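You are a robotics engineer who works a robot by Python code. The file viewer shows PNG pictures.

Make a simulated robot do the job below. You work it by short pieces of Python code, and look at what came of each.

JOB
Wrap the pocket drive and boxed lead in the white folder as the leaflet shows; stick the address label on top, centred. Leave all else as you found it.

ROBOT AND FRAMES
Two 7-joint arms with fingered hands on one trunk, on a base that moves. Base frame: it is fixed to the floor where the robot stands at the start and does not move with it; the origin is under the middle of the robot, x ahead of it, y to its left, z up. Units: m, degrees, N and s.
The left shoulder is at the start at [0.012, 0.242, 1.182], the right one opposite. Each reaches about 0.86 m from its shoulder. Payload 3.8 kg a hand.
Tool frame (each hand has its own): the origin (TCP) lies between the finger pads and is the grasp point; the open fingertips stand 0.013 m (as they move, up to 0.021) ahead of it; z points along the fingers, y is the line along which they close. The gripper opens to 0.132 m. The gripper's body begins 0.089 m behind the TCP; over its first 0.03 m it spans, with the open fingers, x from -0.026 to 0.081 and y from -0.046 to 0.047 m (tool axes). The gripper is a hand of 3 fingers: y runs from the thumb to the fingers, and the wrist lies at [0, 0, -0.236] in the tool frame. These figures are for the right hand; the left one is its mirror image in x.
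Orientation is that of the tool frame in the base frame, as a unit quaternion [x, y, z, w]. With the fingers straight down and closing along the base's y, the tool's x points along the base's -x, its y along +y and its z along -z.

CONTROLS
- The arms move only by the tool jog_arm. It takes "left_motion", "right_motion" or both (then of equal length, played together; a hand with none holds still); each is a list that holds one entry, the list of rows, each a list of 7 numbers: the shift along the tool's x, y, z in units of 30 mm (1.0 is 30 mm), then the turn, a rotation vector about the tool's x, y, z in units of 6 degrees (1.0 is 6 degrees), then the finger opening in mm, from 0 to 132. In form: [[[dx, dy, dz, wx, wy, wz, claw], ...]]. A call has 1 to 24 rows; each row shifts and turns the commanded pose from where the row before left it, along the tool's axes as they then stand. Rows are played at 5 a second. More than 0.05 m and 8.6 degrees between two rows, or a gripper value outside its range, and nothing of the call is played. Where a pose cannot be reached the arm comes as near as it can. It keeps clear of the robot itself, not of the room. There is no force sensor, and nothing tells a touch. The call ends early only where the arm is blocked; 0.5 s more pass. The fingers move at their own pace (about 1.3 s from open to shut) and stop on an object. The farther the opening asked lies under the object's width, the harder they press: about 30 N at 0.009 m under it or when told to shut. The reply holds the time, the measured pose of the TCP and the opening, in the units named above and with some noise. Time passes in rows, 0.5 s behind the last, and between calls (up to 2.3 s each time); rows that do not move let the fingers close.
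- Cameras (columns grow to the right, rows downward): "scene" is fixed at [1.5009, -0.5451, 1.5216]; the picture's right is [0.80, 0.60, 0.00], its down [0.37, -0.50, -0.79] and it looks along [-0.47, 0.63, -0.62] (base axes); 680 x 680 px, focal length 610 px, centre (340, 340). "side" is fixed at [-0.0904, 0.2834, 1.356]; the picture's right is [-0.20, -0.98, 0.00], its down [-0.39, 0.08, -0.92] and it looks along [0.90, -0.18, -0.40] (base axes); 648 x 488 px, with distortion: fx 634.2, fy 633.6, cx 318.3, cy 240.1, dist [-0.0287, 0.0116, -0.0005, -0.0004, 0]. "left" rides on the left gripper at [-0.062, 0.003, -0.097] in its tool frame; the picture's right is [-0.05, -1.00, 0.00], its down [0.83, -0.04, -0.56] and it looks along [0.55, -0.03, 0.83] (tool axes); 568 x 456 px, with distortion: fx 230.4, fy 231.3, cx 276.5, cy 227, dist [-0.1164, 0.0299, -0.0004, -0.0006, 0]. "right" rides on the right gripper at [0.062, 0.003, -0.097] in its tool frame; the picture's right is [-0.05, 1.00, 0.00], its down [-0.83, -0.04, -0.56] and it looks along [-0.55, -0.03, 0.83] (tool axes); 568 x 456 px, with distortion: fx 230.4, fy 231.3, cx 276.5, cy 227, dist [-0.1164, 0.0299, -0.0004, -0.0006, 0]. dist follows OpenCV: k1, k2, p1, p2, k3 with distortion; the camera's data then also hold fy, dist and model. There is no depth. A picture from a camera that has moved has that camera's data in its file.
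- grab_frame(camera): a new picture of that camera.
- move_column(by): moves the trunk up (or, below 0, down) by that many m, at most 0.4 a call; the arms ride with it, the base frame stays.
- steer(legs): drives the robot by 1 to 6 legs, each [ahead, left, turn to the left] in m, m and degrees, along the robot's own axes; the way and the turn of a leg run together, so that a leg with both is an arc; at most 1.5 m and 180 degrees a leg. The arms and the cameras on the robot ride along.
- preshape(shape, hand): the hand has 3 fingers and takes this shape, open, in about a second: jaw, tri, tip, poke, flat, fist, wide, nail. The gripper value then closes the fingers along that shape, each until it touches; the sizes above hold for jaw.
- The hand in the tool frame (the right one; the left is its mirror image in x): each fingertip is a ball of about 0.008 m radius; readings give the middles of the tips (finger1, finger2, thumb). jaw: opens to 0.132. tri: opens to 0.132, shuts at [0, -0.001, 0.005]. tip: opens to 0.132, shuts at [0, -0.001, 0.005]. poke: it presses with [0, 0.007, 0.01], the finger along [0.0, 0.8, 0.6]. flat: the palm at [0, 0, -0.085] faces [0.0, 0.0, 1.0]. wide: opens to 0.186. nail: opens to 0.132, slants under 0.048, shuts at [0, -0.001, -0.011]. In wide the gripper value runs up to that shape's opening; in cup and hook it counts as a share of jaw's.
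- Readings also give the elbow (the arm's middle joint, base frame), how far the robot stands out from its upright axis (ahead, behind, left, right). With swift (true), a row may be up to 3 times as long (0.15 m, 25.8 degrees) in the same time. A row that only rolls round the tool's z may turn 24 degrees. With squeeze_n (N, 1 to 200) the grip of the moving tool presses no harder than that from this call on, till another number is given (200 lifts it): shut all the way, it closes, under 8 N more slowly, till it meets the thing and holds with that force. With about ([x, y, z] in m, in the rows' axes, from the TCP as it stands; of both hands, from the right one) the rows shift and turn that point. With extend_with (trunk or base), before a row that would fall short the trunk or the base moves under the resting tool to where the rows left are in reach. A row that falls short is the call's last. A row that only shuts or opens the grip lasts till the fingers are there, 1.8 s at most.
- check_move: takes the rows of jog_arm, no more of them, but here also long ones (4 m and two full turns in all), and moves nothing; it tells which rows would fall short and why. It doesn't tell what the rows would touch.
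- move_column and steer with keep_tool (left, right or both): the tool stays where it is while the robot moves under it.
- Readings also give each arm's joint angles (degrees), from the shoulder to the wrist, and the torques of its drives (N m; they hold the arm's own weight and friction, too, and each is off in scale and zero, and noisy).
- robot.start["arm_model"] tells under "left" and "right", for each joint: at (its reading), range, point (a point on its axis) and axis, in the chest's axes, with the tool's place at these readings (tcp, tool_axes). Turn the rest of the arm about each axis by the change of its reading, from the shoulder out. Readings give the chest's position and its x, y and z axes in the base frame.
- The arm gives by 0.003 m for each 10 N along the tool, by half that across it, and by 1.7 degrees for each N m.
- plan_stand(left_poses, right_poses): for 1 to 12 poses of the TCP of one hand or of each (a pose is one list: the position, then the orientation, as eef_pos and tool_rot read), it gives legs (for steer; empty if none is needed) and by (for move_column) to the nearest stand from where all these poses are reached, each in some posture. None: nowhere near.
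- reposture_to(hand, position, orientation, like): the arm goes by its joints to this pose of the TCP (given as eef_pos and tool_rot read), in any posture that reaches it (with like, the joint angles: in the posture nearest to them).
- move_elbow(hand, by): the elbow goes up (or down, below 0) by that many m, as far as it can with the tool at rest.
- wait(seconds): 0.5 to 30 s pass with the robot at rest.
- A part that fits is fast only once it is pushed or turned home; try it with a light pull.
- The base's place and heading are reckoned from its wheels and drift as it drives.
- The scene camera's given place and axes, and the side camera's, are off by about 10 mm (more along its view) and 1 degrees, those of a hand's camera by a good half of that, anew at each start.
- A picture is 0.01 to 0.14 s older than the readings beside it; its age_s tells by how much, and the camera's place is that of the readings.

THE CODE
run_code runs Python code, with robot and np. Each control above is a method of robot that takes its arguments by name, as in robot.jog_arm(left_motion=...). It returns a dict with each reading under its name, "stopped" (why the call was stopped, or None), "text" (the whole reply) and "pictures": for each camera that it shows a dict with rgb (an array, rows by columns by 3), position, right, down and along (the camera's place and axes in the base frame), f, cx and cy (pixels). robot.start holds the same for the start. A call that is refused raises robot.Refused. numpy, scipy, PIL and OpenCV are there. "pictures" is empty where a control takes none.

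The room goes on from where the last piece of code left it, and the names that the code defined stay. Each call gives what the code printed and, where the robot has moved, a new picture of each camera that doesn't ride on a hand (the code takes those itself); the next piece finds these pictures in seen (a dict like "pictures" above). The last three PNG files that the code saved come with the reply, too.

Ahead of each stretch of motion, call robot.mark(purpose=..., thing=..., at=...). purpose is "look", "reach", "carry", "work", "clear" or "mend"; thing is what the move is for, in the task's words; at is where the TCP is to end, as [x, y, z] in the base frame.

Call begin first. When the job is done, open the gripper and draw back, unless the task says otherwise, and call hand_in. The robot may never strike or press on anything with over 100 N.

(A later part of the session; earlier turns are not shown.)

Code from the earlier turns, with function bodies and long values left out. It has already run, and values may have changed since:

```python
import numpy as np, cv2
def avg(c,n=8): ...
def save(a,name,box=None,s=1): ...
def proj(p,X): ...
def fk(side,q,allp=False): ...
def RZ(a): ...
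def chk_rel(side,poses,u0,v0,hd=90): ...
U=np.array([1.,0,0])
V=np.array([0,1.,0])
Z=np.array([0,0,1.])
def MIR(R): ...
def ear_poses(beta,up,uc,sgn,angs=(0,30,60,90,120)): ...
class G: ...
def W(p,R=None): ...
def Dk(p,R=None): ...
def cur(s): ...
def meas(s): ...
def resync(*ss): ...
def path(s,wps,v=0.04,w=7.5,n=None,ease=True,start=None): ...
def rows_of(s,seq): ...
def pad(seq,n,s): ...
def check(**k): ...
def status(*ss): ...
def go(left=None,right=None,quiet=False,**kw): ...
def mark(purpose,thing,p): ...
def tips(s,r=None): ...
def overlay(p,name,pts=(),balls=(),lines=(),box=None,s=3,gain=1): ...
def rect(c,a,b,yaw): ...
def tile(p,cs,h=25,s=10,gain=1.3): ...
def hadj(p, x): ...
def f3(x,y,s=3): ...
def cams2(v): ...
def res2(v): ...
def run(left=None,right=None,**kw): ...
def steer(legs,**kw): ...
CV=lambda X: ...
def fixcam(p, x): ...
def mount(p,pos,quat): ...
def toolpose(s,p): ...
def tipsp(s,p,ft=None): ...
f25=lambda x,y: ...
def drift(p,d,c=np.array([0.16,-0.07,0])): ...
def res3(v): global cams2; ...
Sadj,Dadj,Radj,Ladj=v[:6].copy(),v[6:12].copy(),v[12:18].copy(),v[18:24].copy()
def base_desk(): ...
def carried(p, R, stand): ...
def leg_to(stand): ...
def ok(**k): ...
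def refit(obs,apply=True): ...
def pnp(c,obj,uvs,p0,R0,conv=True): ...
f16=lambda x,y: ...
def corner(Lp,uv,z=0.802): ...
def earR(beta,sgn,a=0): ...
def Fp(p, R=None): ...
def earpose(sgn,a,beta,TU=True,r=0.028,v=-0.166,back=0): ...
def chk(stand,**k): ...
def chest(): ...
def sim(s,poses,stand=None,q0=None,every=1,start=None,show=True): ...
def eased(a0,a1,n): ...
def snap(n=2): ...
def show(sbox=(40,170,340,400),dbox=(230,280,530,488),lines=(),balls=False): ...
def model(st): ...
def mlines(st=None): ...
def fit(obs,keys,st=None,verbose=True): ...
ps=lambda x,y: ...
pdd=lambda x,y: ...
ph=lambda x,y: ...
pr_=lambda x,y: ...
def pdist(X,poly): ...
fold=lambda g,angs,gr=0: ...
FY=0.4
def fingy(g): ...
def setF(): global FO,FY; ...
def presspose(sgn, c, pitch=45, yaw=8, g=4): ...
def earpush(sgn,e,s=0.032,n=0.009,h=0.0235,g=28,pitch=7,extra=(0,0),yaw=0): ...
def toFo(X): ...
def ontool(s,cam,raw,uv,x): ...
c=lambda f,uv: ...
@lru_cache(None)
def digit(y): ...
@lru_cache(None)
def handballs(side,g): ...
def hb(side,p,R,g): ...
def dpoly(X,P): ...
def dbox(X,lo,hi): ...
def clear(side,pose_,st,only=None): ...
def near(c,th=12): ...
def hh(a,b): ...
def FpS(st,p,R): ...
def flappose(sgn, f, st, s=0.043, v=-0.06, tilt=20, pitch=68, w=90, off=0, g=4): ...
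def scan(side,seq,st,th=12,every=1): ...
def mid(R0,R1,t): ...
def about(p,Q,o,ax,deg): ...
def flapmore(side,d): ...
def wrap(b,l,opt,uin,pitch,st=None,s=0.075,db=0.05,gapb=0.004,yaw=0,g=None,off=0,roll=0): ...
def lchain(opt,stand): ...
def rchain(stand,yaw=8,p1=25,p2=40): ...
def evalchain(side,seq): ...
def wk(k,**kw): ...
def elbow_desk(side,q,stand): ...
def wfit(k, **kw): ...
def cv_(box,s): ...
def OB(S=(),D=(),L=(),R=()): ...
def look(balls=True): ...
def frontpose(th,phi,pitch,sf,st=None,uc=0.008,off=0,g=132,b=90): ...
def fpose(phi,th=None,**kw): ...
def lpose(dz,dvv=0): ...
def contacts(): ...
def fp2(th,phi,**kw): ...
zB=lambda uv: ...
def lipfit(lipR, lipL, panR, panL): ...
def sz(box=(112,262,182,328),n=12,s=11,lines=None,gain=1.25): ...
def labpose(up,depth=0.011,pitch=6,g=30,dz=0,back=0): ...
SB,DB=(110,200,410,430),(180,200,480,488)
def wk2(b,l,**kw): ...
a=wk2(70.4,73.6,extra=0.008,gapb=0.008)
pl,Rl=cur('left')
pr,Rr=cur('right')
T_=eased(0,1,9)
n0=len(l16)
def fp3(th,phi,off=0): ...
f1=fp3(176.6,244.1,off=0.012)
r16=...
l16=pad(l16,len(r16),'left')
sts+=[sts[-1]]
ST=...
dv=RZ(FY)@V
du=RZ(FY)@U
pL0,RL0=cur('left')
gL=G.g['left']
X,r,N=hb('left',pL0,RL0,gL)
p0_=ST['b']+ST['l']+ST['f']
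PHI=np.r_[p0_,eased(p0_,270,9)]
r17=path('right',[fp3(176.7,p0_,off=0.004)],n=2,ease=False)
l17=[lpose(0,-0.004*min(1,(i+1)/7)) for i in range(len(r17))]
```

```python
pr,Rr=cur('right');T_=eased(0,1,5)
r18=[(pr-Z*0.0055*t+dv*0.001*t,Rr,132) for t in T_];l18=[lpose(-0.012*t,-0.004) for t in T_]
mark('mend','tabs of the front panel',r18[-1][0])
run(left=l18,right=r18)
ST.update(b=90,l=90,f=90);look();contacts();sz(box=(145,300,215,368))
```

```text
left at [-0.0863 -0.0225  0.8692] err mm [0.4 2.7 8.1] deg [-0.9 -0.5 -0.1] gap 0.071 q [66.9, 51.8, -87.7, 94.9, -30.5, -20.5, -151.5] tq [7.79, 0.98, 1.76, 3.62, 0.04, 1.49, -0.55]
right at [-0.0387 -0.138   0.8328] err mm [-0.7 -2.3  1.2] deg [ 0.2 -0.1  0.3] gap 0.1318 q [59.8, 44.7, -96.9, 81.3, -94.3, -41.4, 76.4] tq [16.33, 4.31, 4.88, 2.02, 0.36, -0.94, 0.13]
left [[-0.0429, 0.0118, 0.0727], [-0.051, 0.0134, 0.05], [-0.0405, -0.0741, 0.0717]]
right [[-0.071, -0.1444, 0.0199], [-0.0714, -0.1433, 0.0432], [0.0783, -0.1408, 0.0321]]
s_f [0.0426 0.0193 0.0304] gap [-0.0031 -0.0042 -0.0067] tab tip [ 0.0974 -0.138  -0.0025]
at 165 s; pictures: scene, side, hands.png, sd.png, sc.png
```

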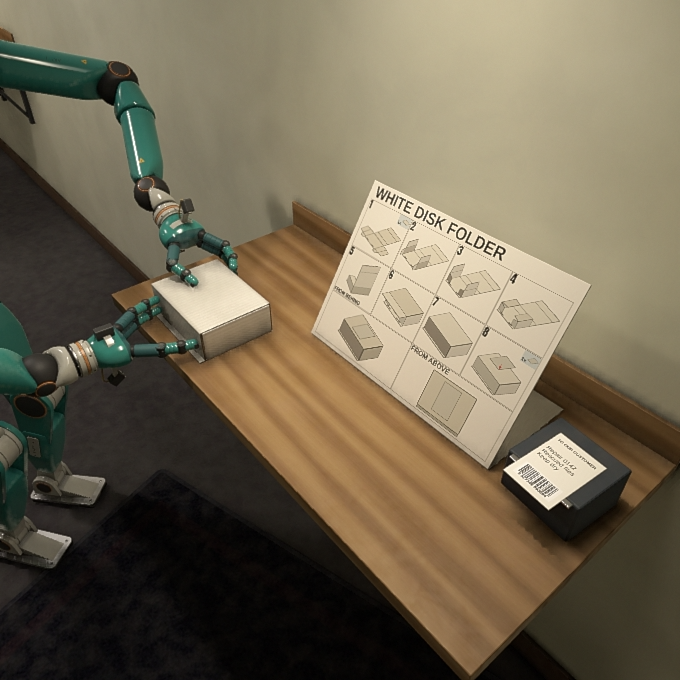

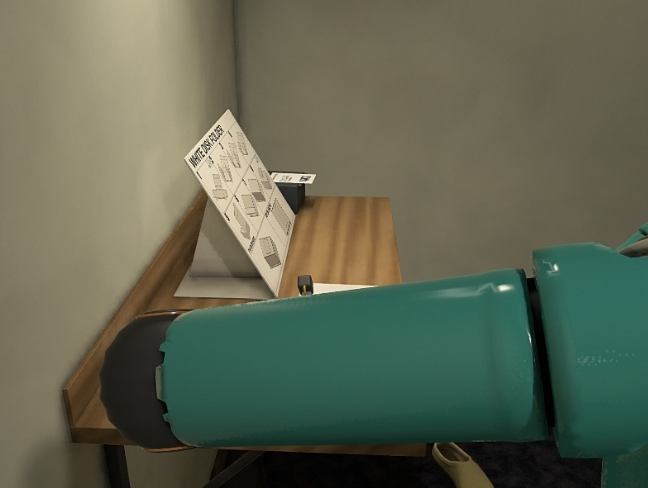

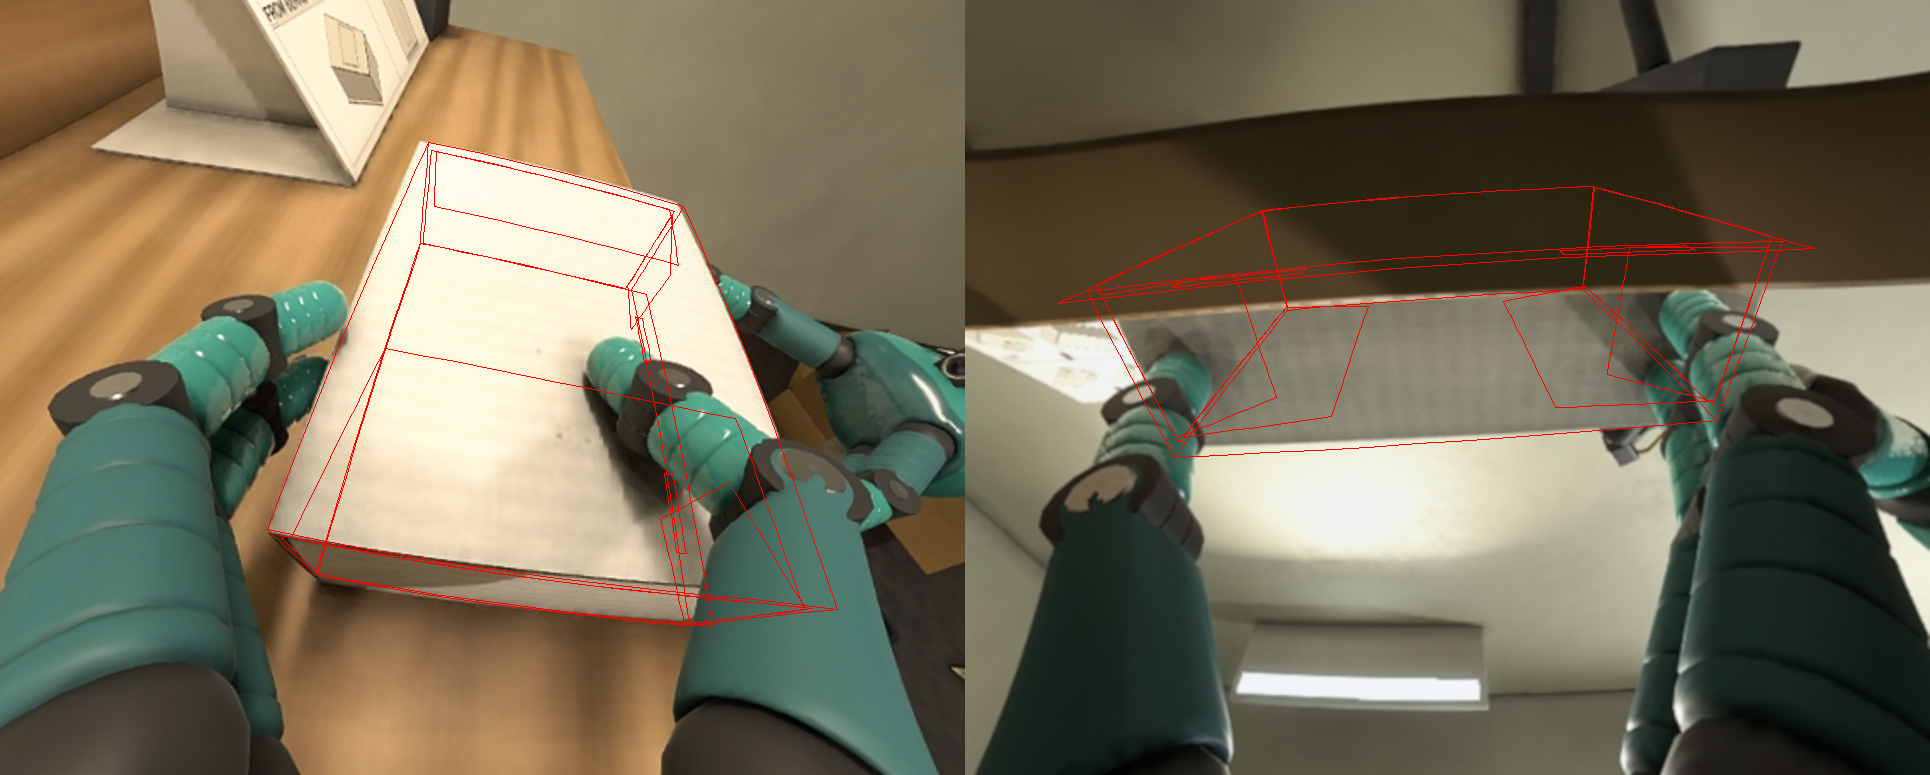

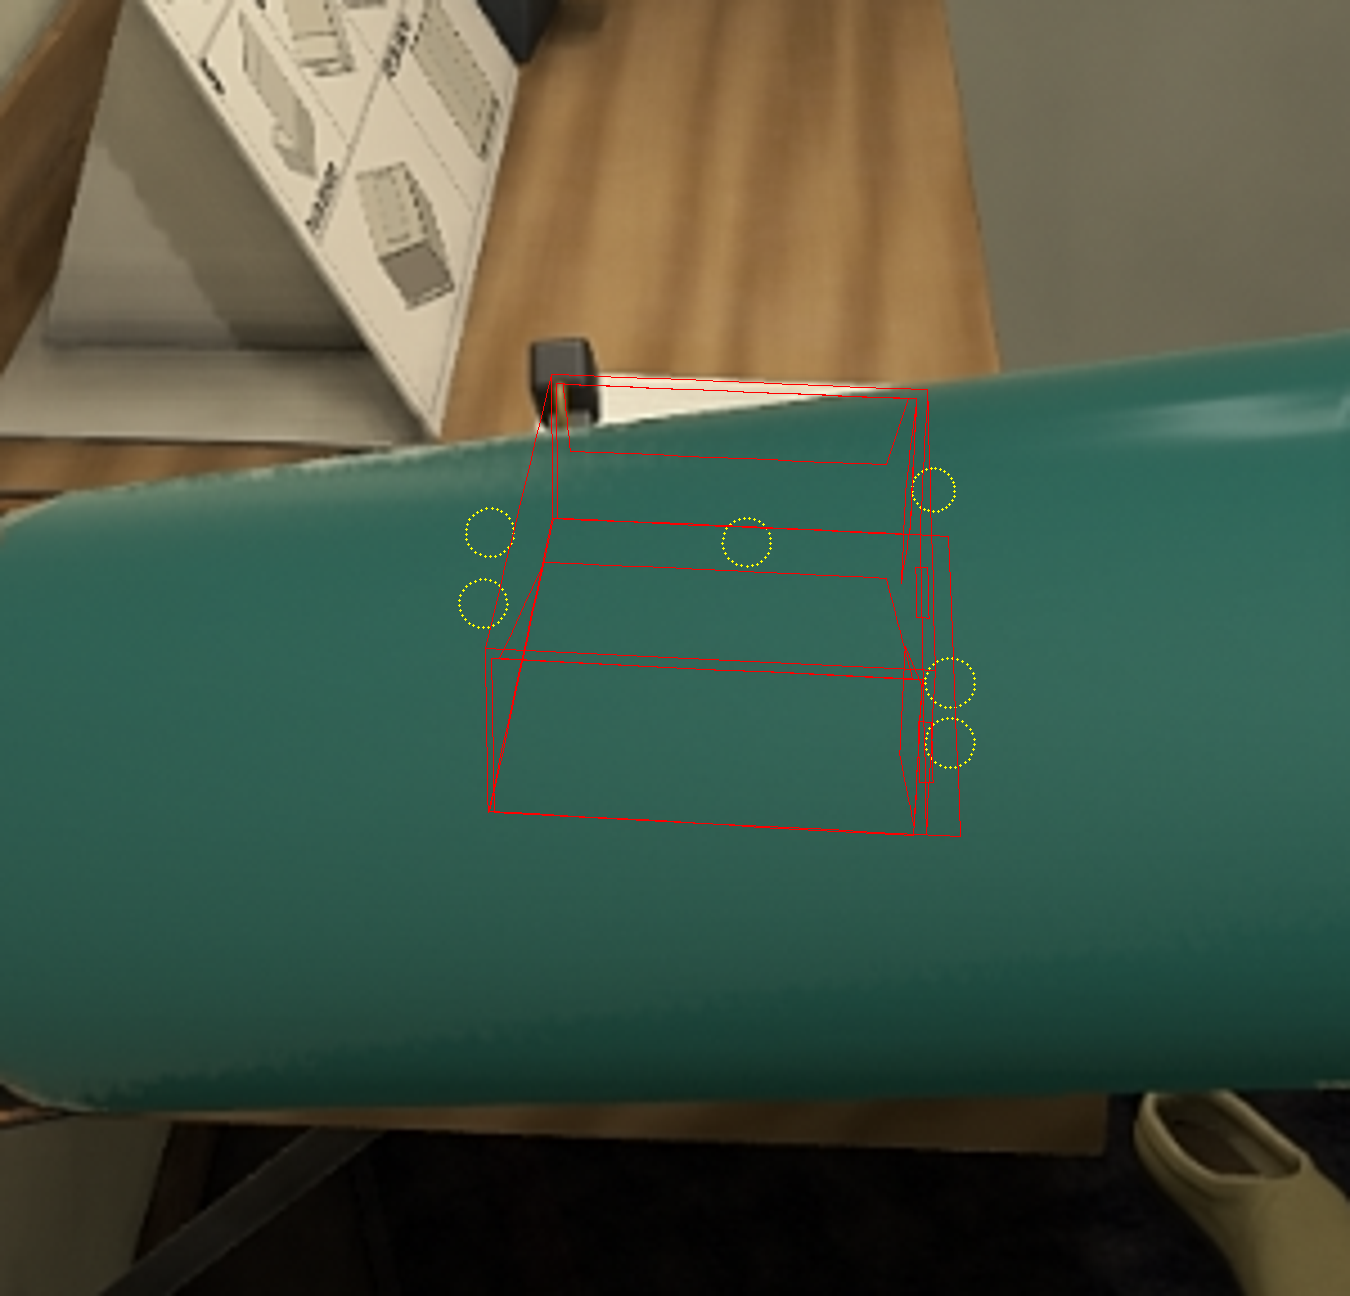

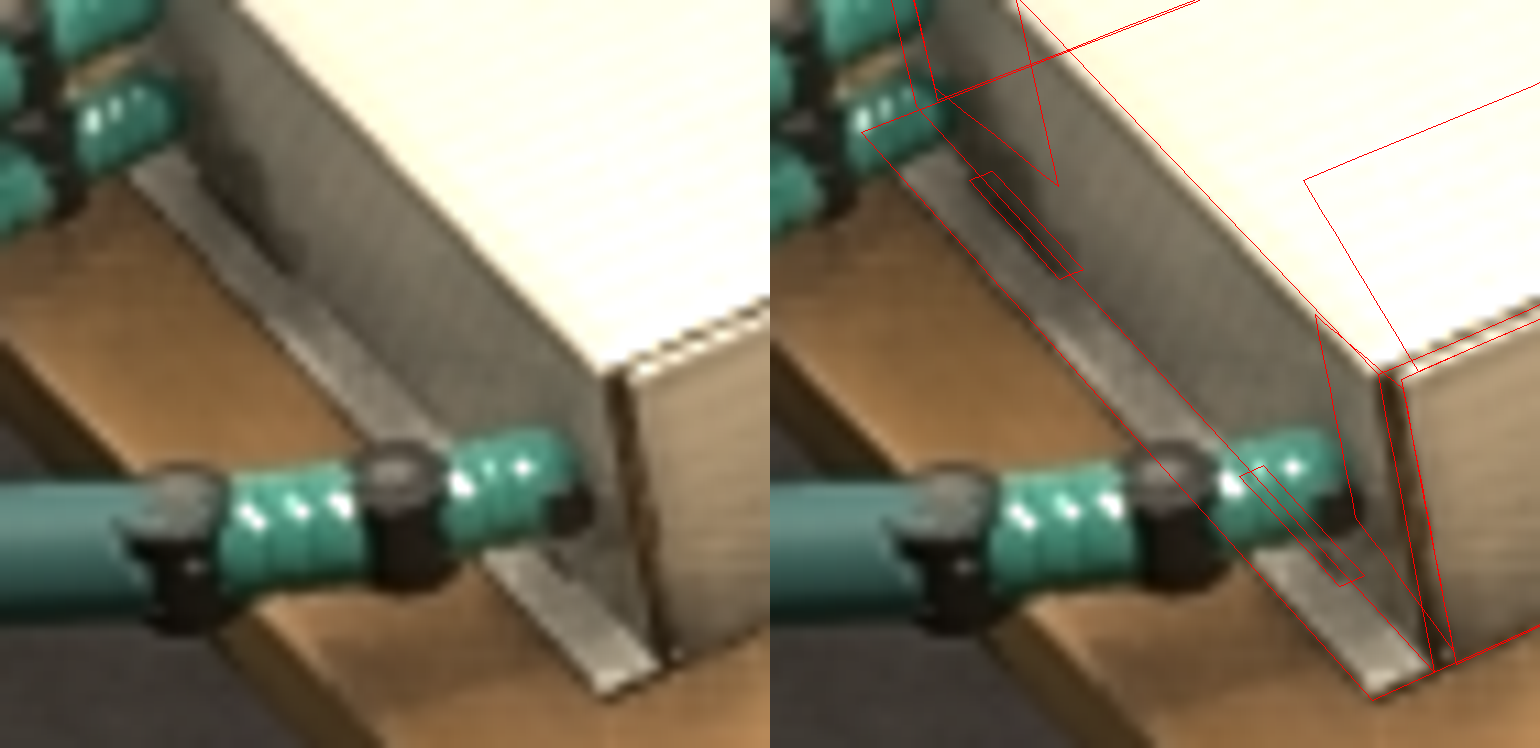

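```python
ST['v']-=0.001;setF()
def fest(side,t0,tip=(0,0,0.005)):
    q=np.array(G.last[side+'_joint angles']);P_,T,pts,axs=fk(side,q,True);X=P_+T@tip
    J=np.cross(axs,X-pts);dt=np.array(G.last[side+'_joint torques'])-t0
    F=np.linalg.lstsq(J,dt,rcond=None)[0];F=G.R.T@chest()[1]@F;return np.round(F,1),np.round(dt-J@np.linalg.lstsq(J,dt,rcond=None)[0],1)
pr,Rr=cur('right')
pp=presspose(1,[0.0,-0.133,0.072+0.003],pitch=58,yaw=4,g=3)
r19=path('right',[(pr-dv*0.014,Rr,132),(pr-dv*0.028+Z*0.028+du*0.004,mid(Rr,pp[1],0.35),85),(pp[0]-dv*0.014+Z*0.012,mid(Rr,pp[1],0.85),25),pp],v=0.014)
l19=[lpose(-0.012,-0.004+0.003*min(1,(i+1)/2)) for i in range(len(r19))]
print(len(r19));scan('right',r19,ST,8);print([hh((*meas('left'),71),y)[0] for y in r19]);_=sim('right',r19,every=3)
mark('mend','tabs of the front panel',pp[0])
run(left=l19,right=r19);T0=np.array(G.last['right_joint torques'])
def tabs(gain=1.2):
    P=model(ST)[0];o=[]
    for k in'RL':
        uv=proj(G.Rc,W((P[k+'s3']+P[k+'s4'])/2))[0];x,y=int(uv[0]),int(uv[1]);o.append(overlay(G.Rc,None,box=(x-75,y-25,x+75,y+25),s=10,gain=gain))
    save(np.vstack(o),'sd.png')
snap(6);show(sbox=SB,dbox=DB,lines=mlines());tabs()
```

```text
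11
r 0 {'eL': (6.5, 'f-Dtip'), 'eR': (3.8, 'thDtip'), 'f': (-1.8, 'thDtip')}
r 1 {'f': (5.0, 'thDtip')}
r 10 {'l': (3.0, 'f+Dtip'), 'f': (5.3, 'f+Dtip')}
[55, 61, 64, 65, 65, 59, 52, 48, 45, 41, 38]
r 0 [ 59  45 -97  82 -94 -41  76] 
r 3 [ 63  55 -94  96 -78 -25  61] 
r 6 [ 101   51 -123  101  -23  -12   38] 
r 9 [ 116   35 -138   90   -9    4   44] 
left at [-0.0862 -0.0216  0.8703] err mm [0.3 0.5 9.2] deg [-0.7 -0.7  0.1] gap 0.0719 q [66.7, 51.8, -87.5, 94.7, -30.8, -20.4, -151.4] tq [8.62, 1.6, 2.47, 2.16, -0.06, 0.92, -0.52]
right at [-0.0321 -0.1139  0.8878] err mm [ 0.3 -0.3  1.2] deg [-0. -0. -0.] gap 0.0256 q [117.4, 32.0, -139.2, 86.4, -9.5, 8.2, 47.7] tq [18.05, 4.57, 1.41, -3.0, 0.41, -0.48, 0.05]
at 169 s; pictures: scene, side, hands.png, sc.png, sd.png
```

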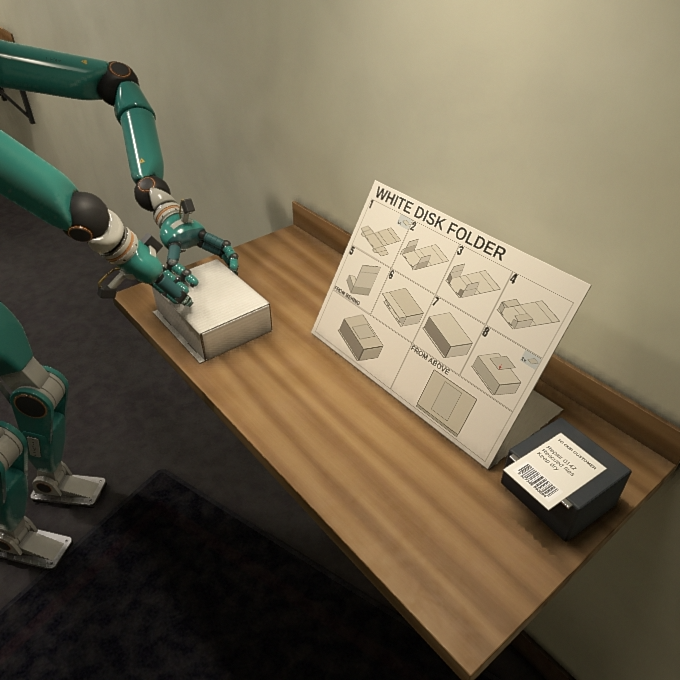

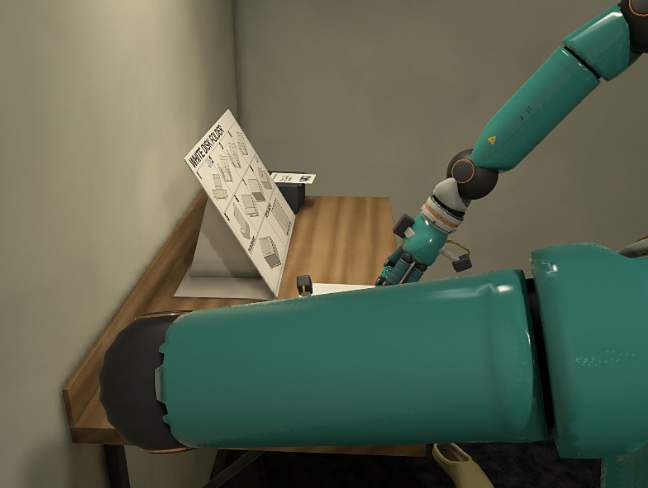

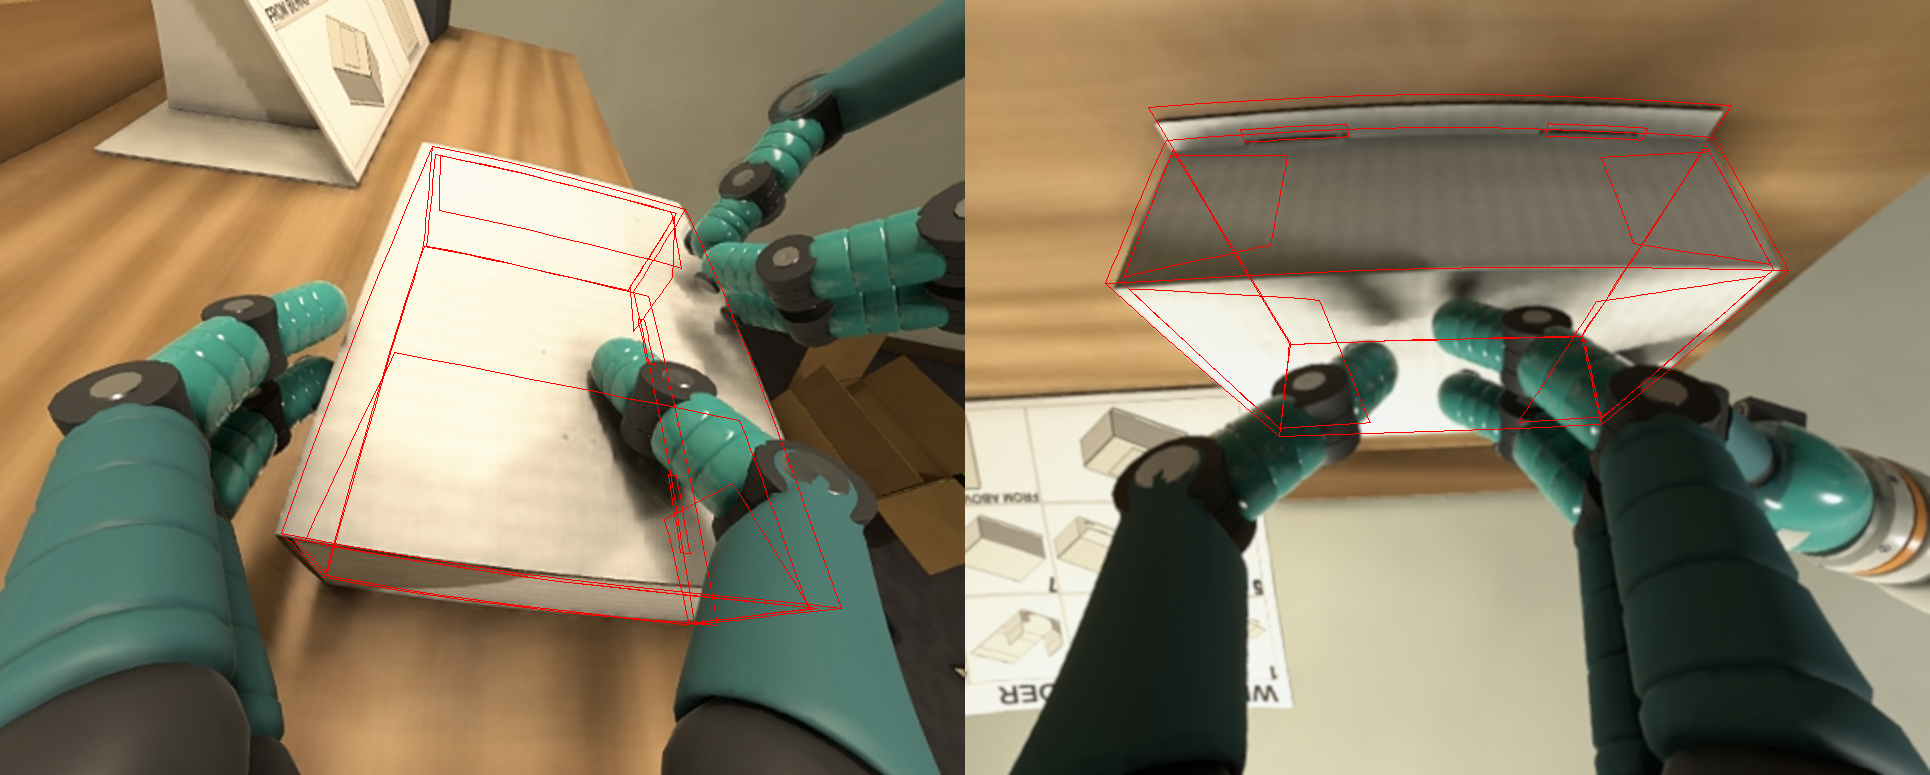

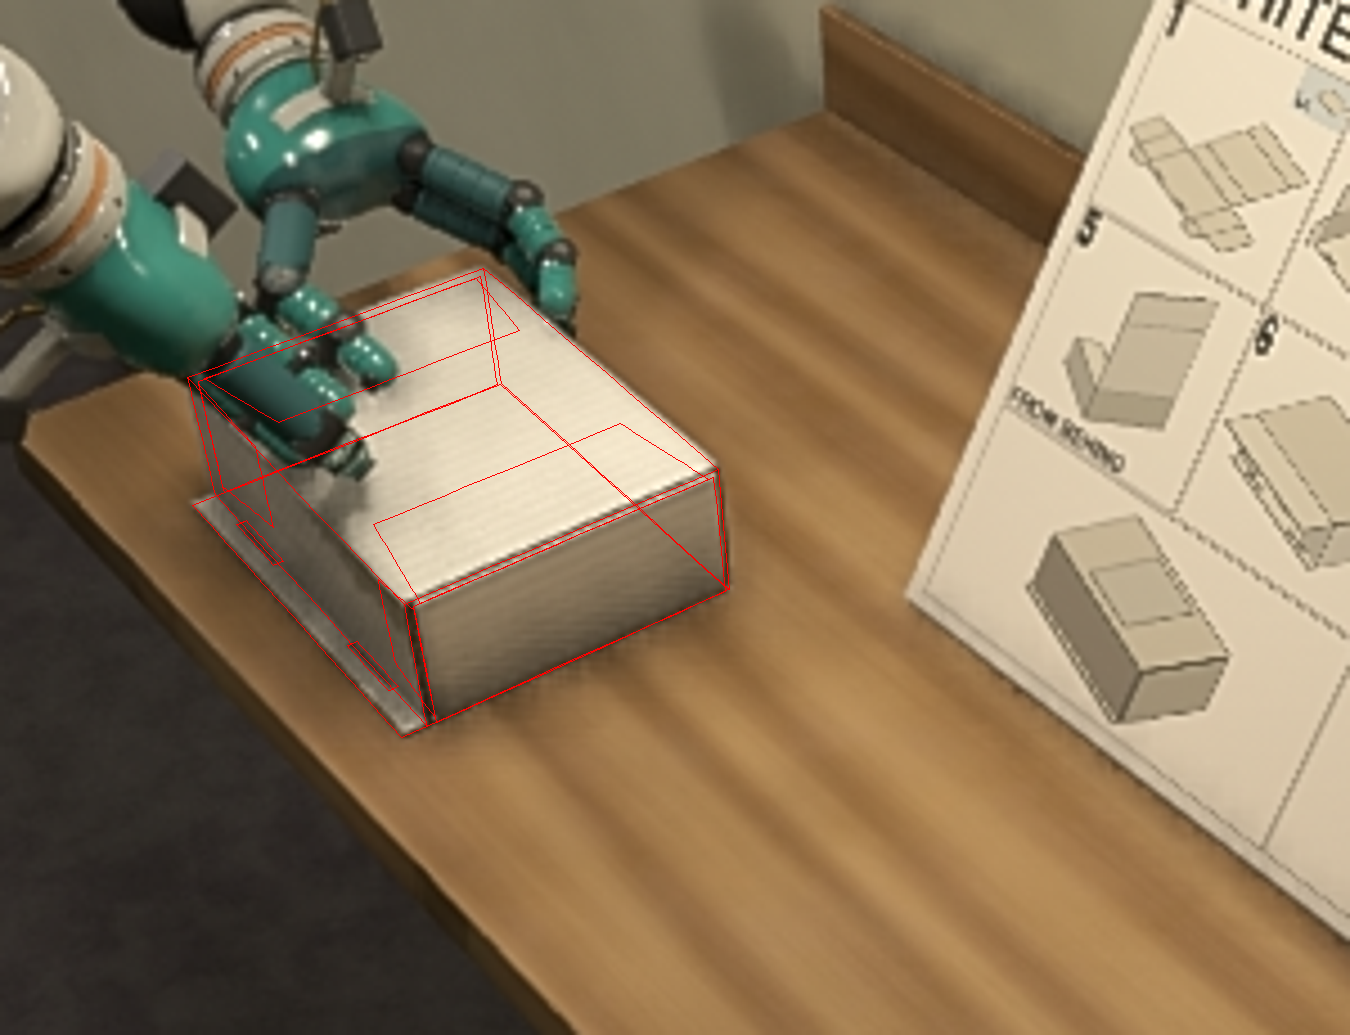

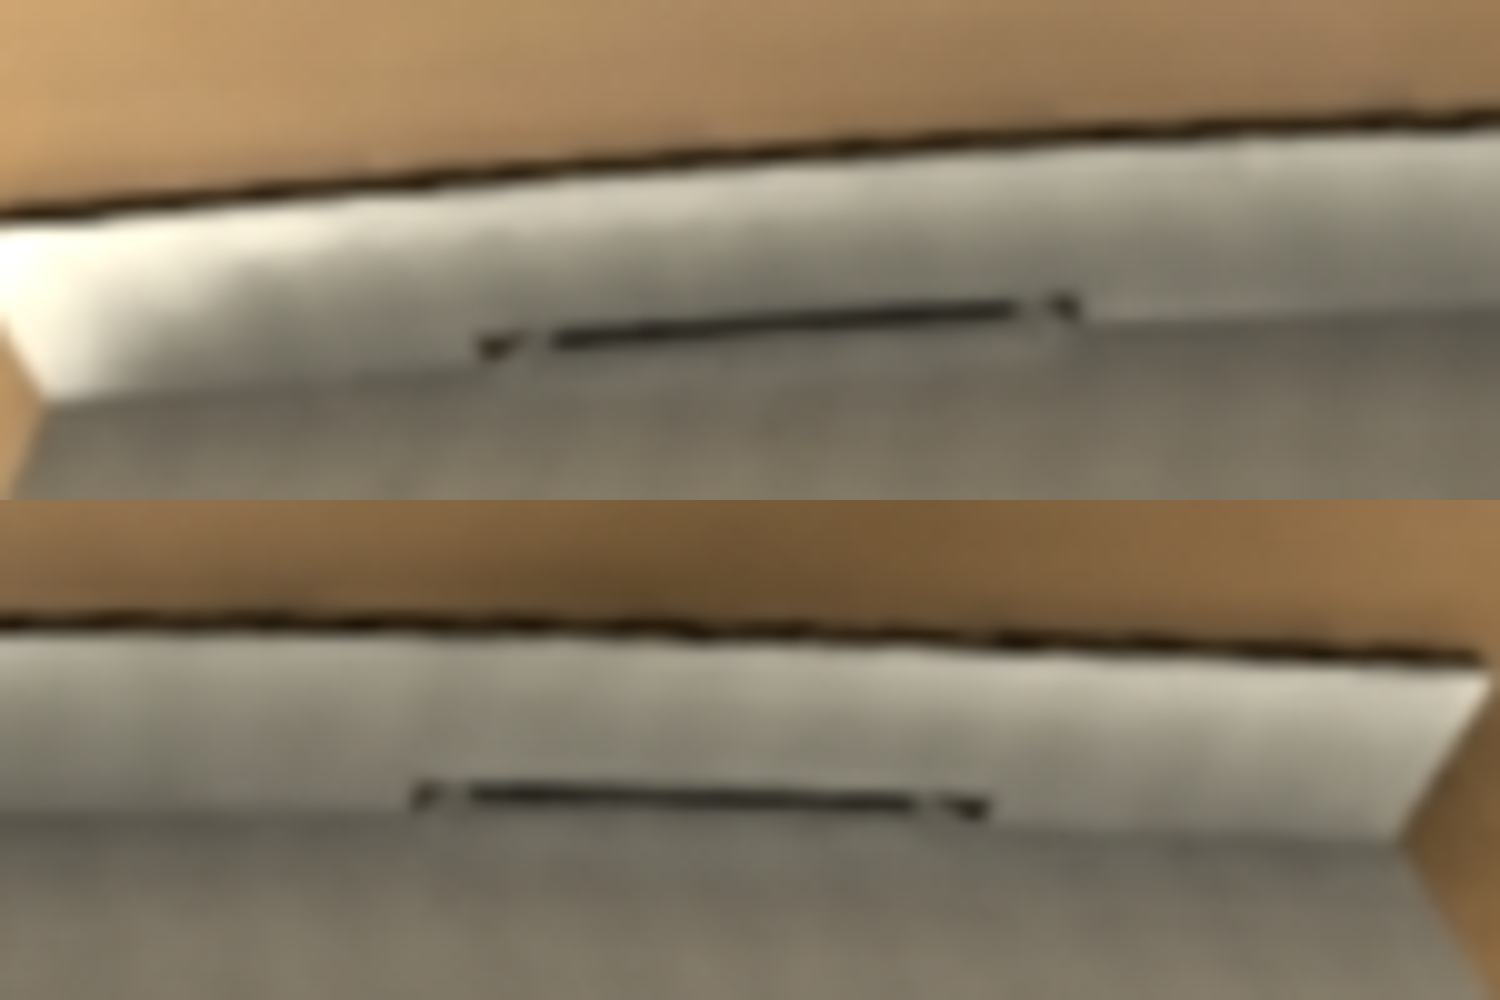

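```python
pr,Rr=cur('right');PP0=pr+dv*0.003
run(right=[(pr+dv*0.003*min(1,2*t)-Z*0.016*t,Rr,3) for t in eased(0,1,5)])
print(fest('right',T0,(0.012,0.01,0.005)),G.last['right_fingertips'])
G.Rr=avg('right',6);G.Rc=hadj(G.Rr,Radj);tabs()
```

```text
right at [-0.0339 -0.108   0.8822] err mm [-1.6  2.6 11.6] deg [ 0.4  0.  -0.2] gap 0.0042 q [116.0, 31.1, -138.7, 84.9, -9.4, 7.9, 47.6] tq [7.52, 2.41, -3.48, 0.31, -0.02, 0.54, 0.0]
(array([  2.5,  -0.2, -18.9]), array([-0.5,  0.6,  0.6,  0.1, -0. , -0.2,  0.1])) [[0.0113, 0.0051, 0.0021], [-0.0117, 0.0097, 0.0055], [-0.0001, -0.0102, 0.0043]]
at 170 s; pictures: scene, side, sd.png
```

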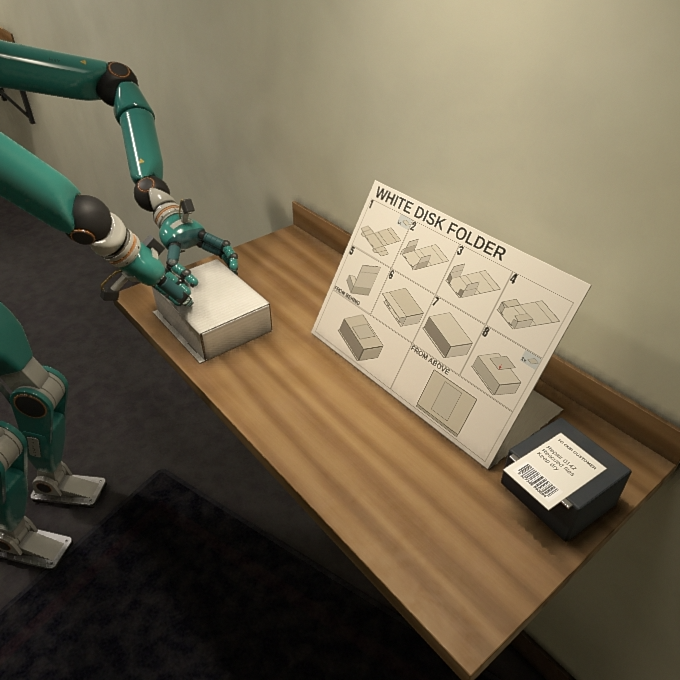

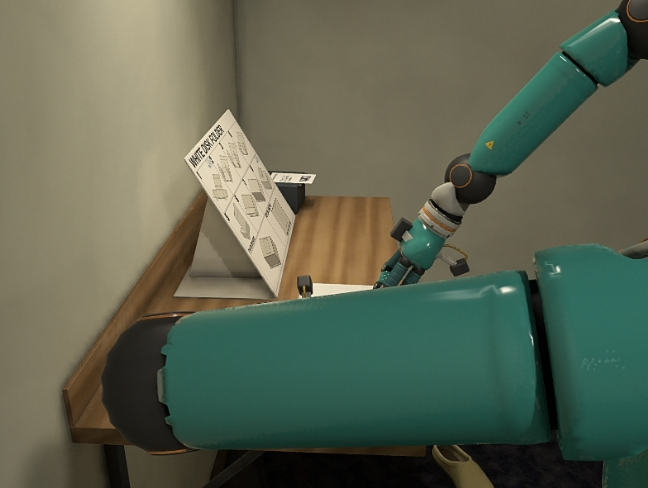

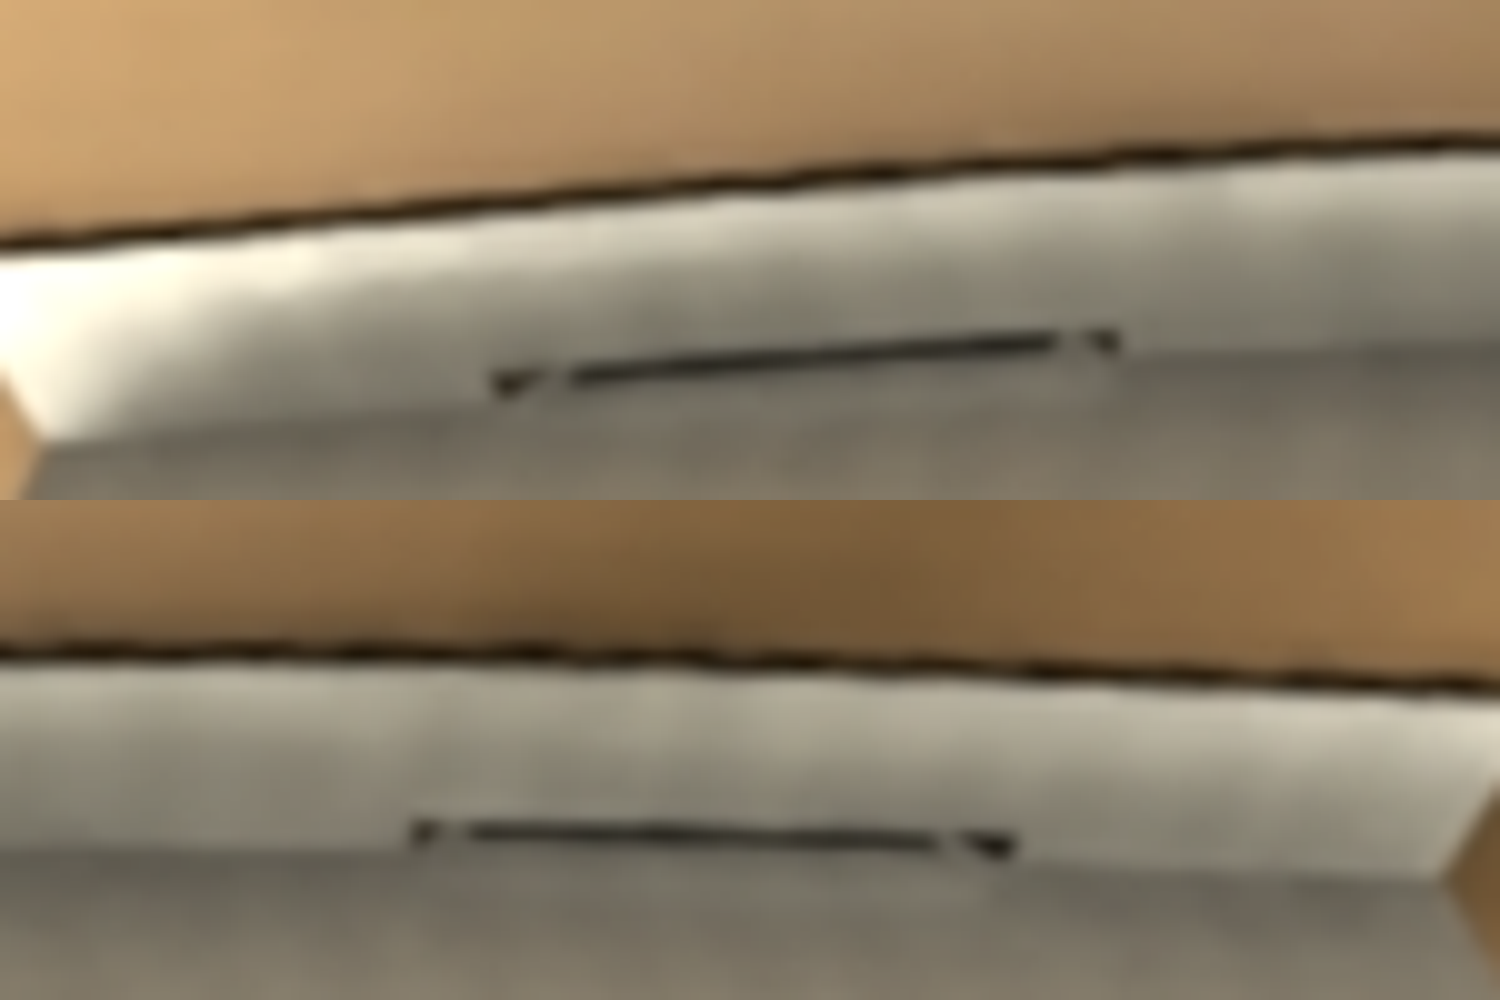

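```python
pr,Rr=cur('right')
run(right=[(pr-Z*0.012*t,Rr,3) for t in eased(0,1,4)])
print(fest('right',T0,(0.012,0.01,0.005)),G.last['right_fingertips'])
snap(6);show(sbox=SB,dbox=DB);tabs()
```

```text
right at [-0.0335 -0.108   0.8824] err mm [-1.2  2.5 23.8] deg [ 0.4  0.  -0.2] gap 0.0037 q [115.7, 31.0, -138.6, 84.3, -9.3, 8.2, 47.5] tq [-3.48, -3.19, -7.23, 2.93, -0.39, 1.02, -0.07]
(array([  4.4,   8.6, -44.3]), array([-0.4,  0.5,  0.5,  0.1, -0.1, -0.1,  0.1])) [[0.0119, 0.0063, 0.0021], [-0.0117, 0.0097, 0.0055], [-0.0001, -0.0102, 0.0043]]
at 172 s; pictures: scene, side, hands.png, sc.png, sd.png
```

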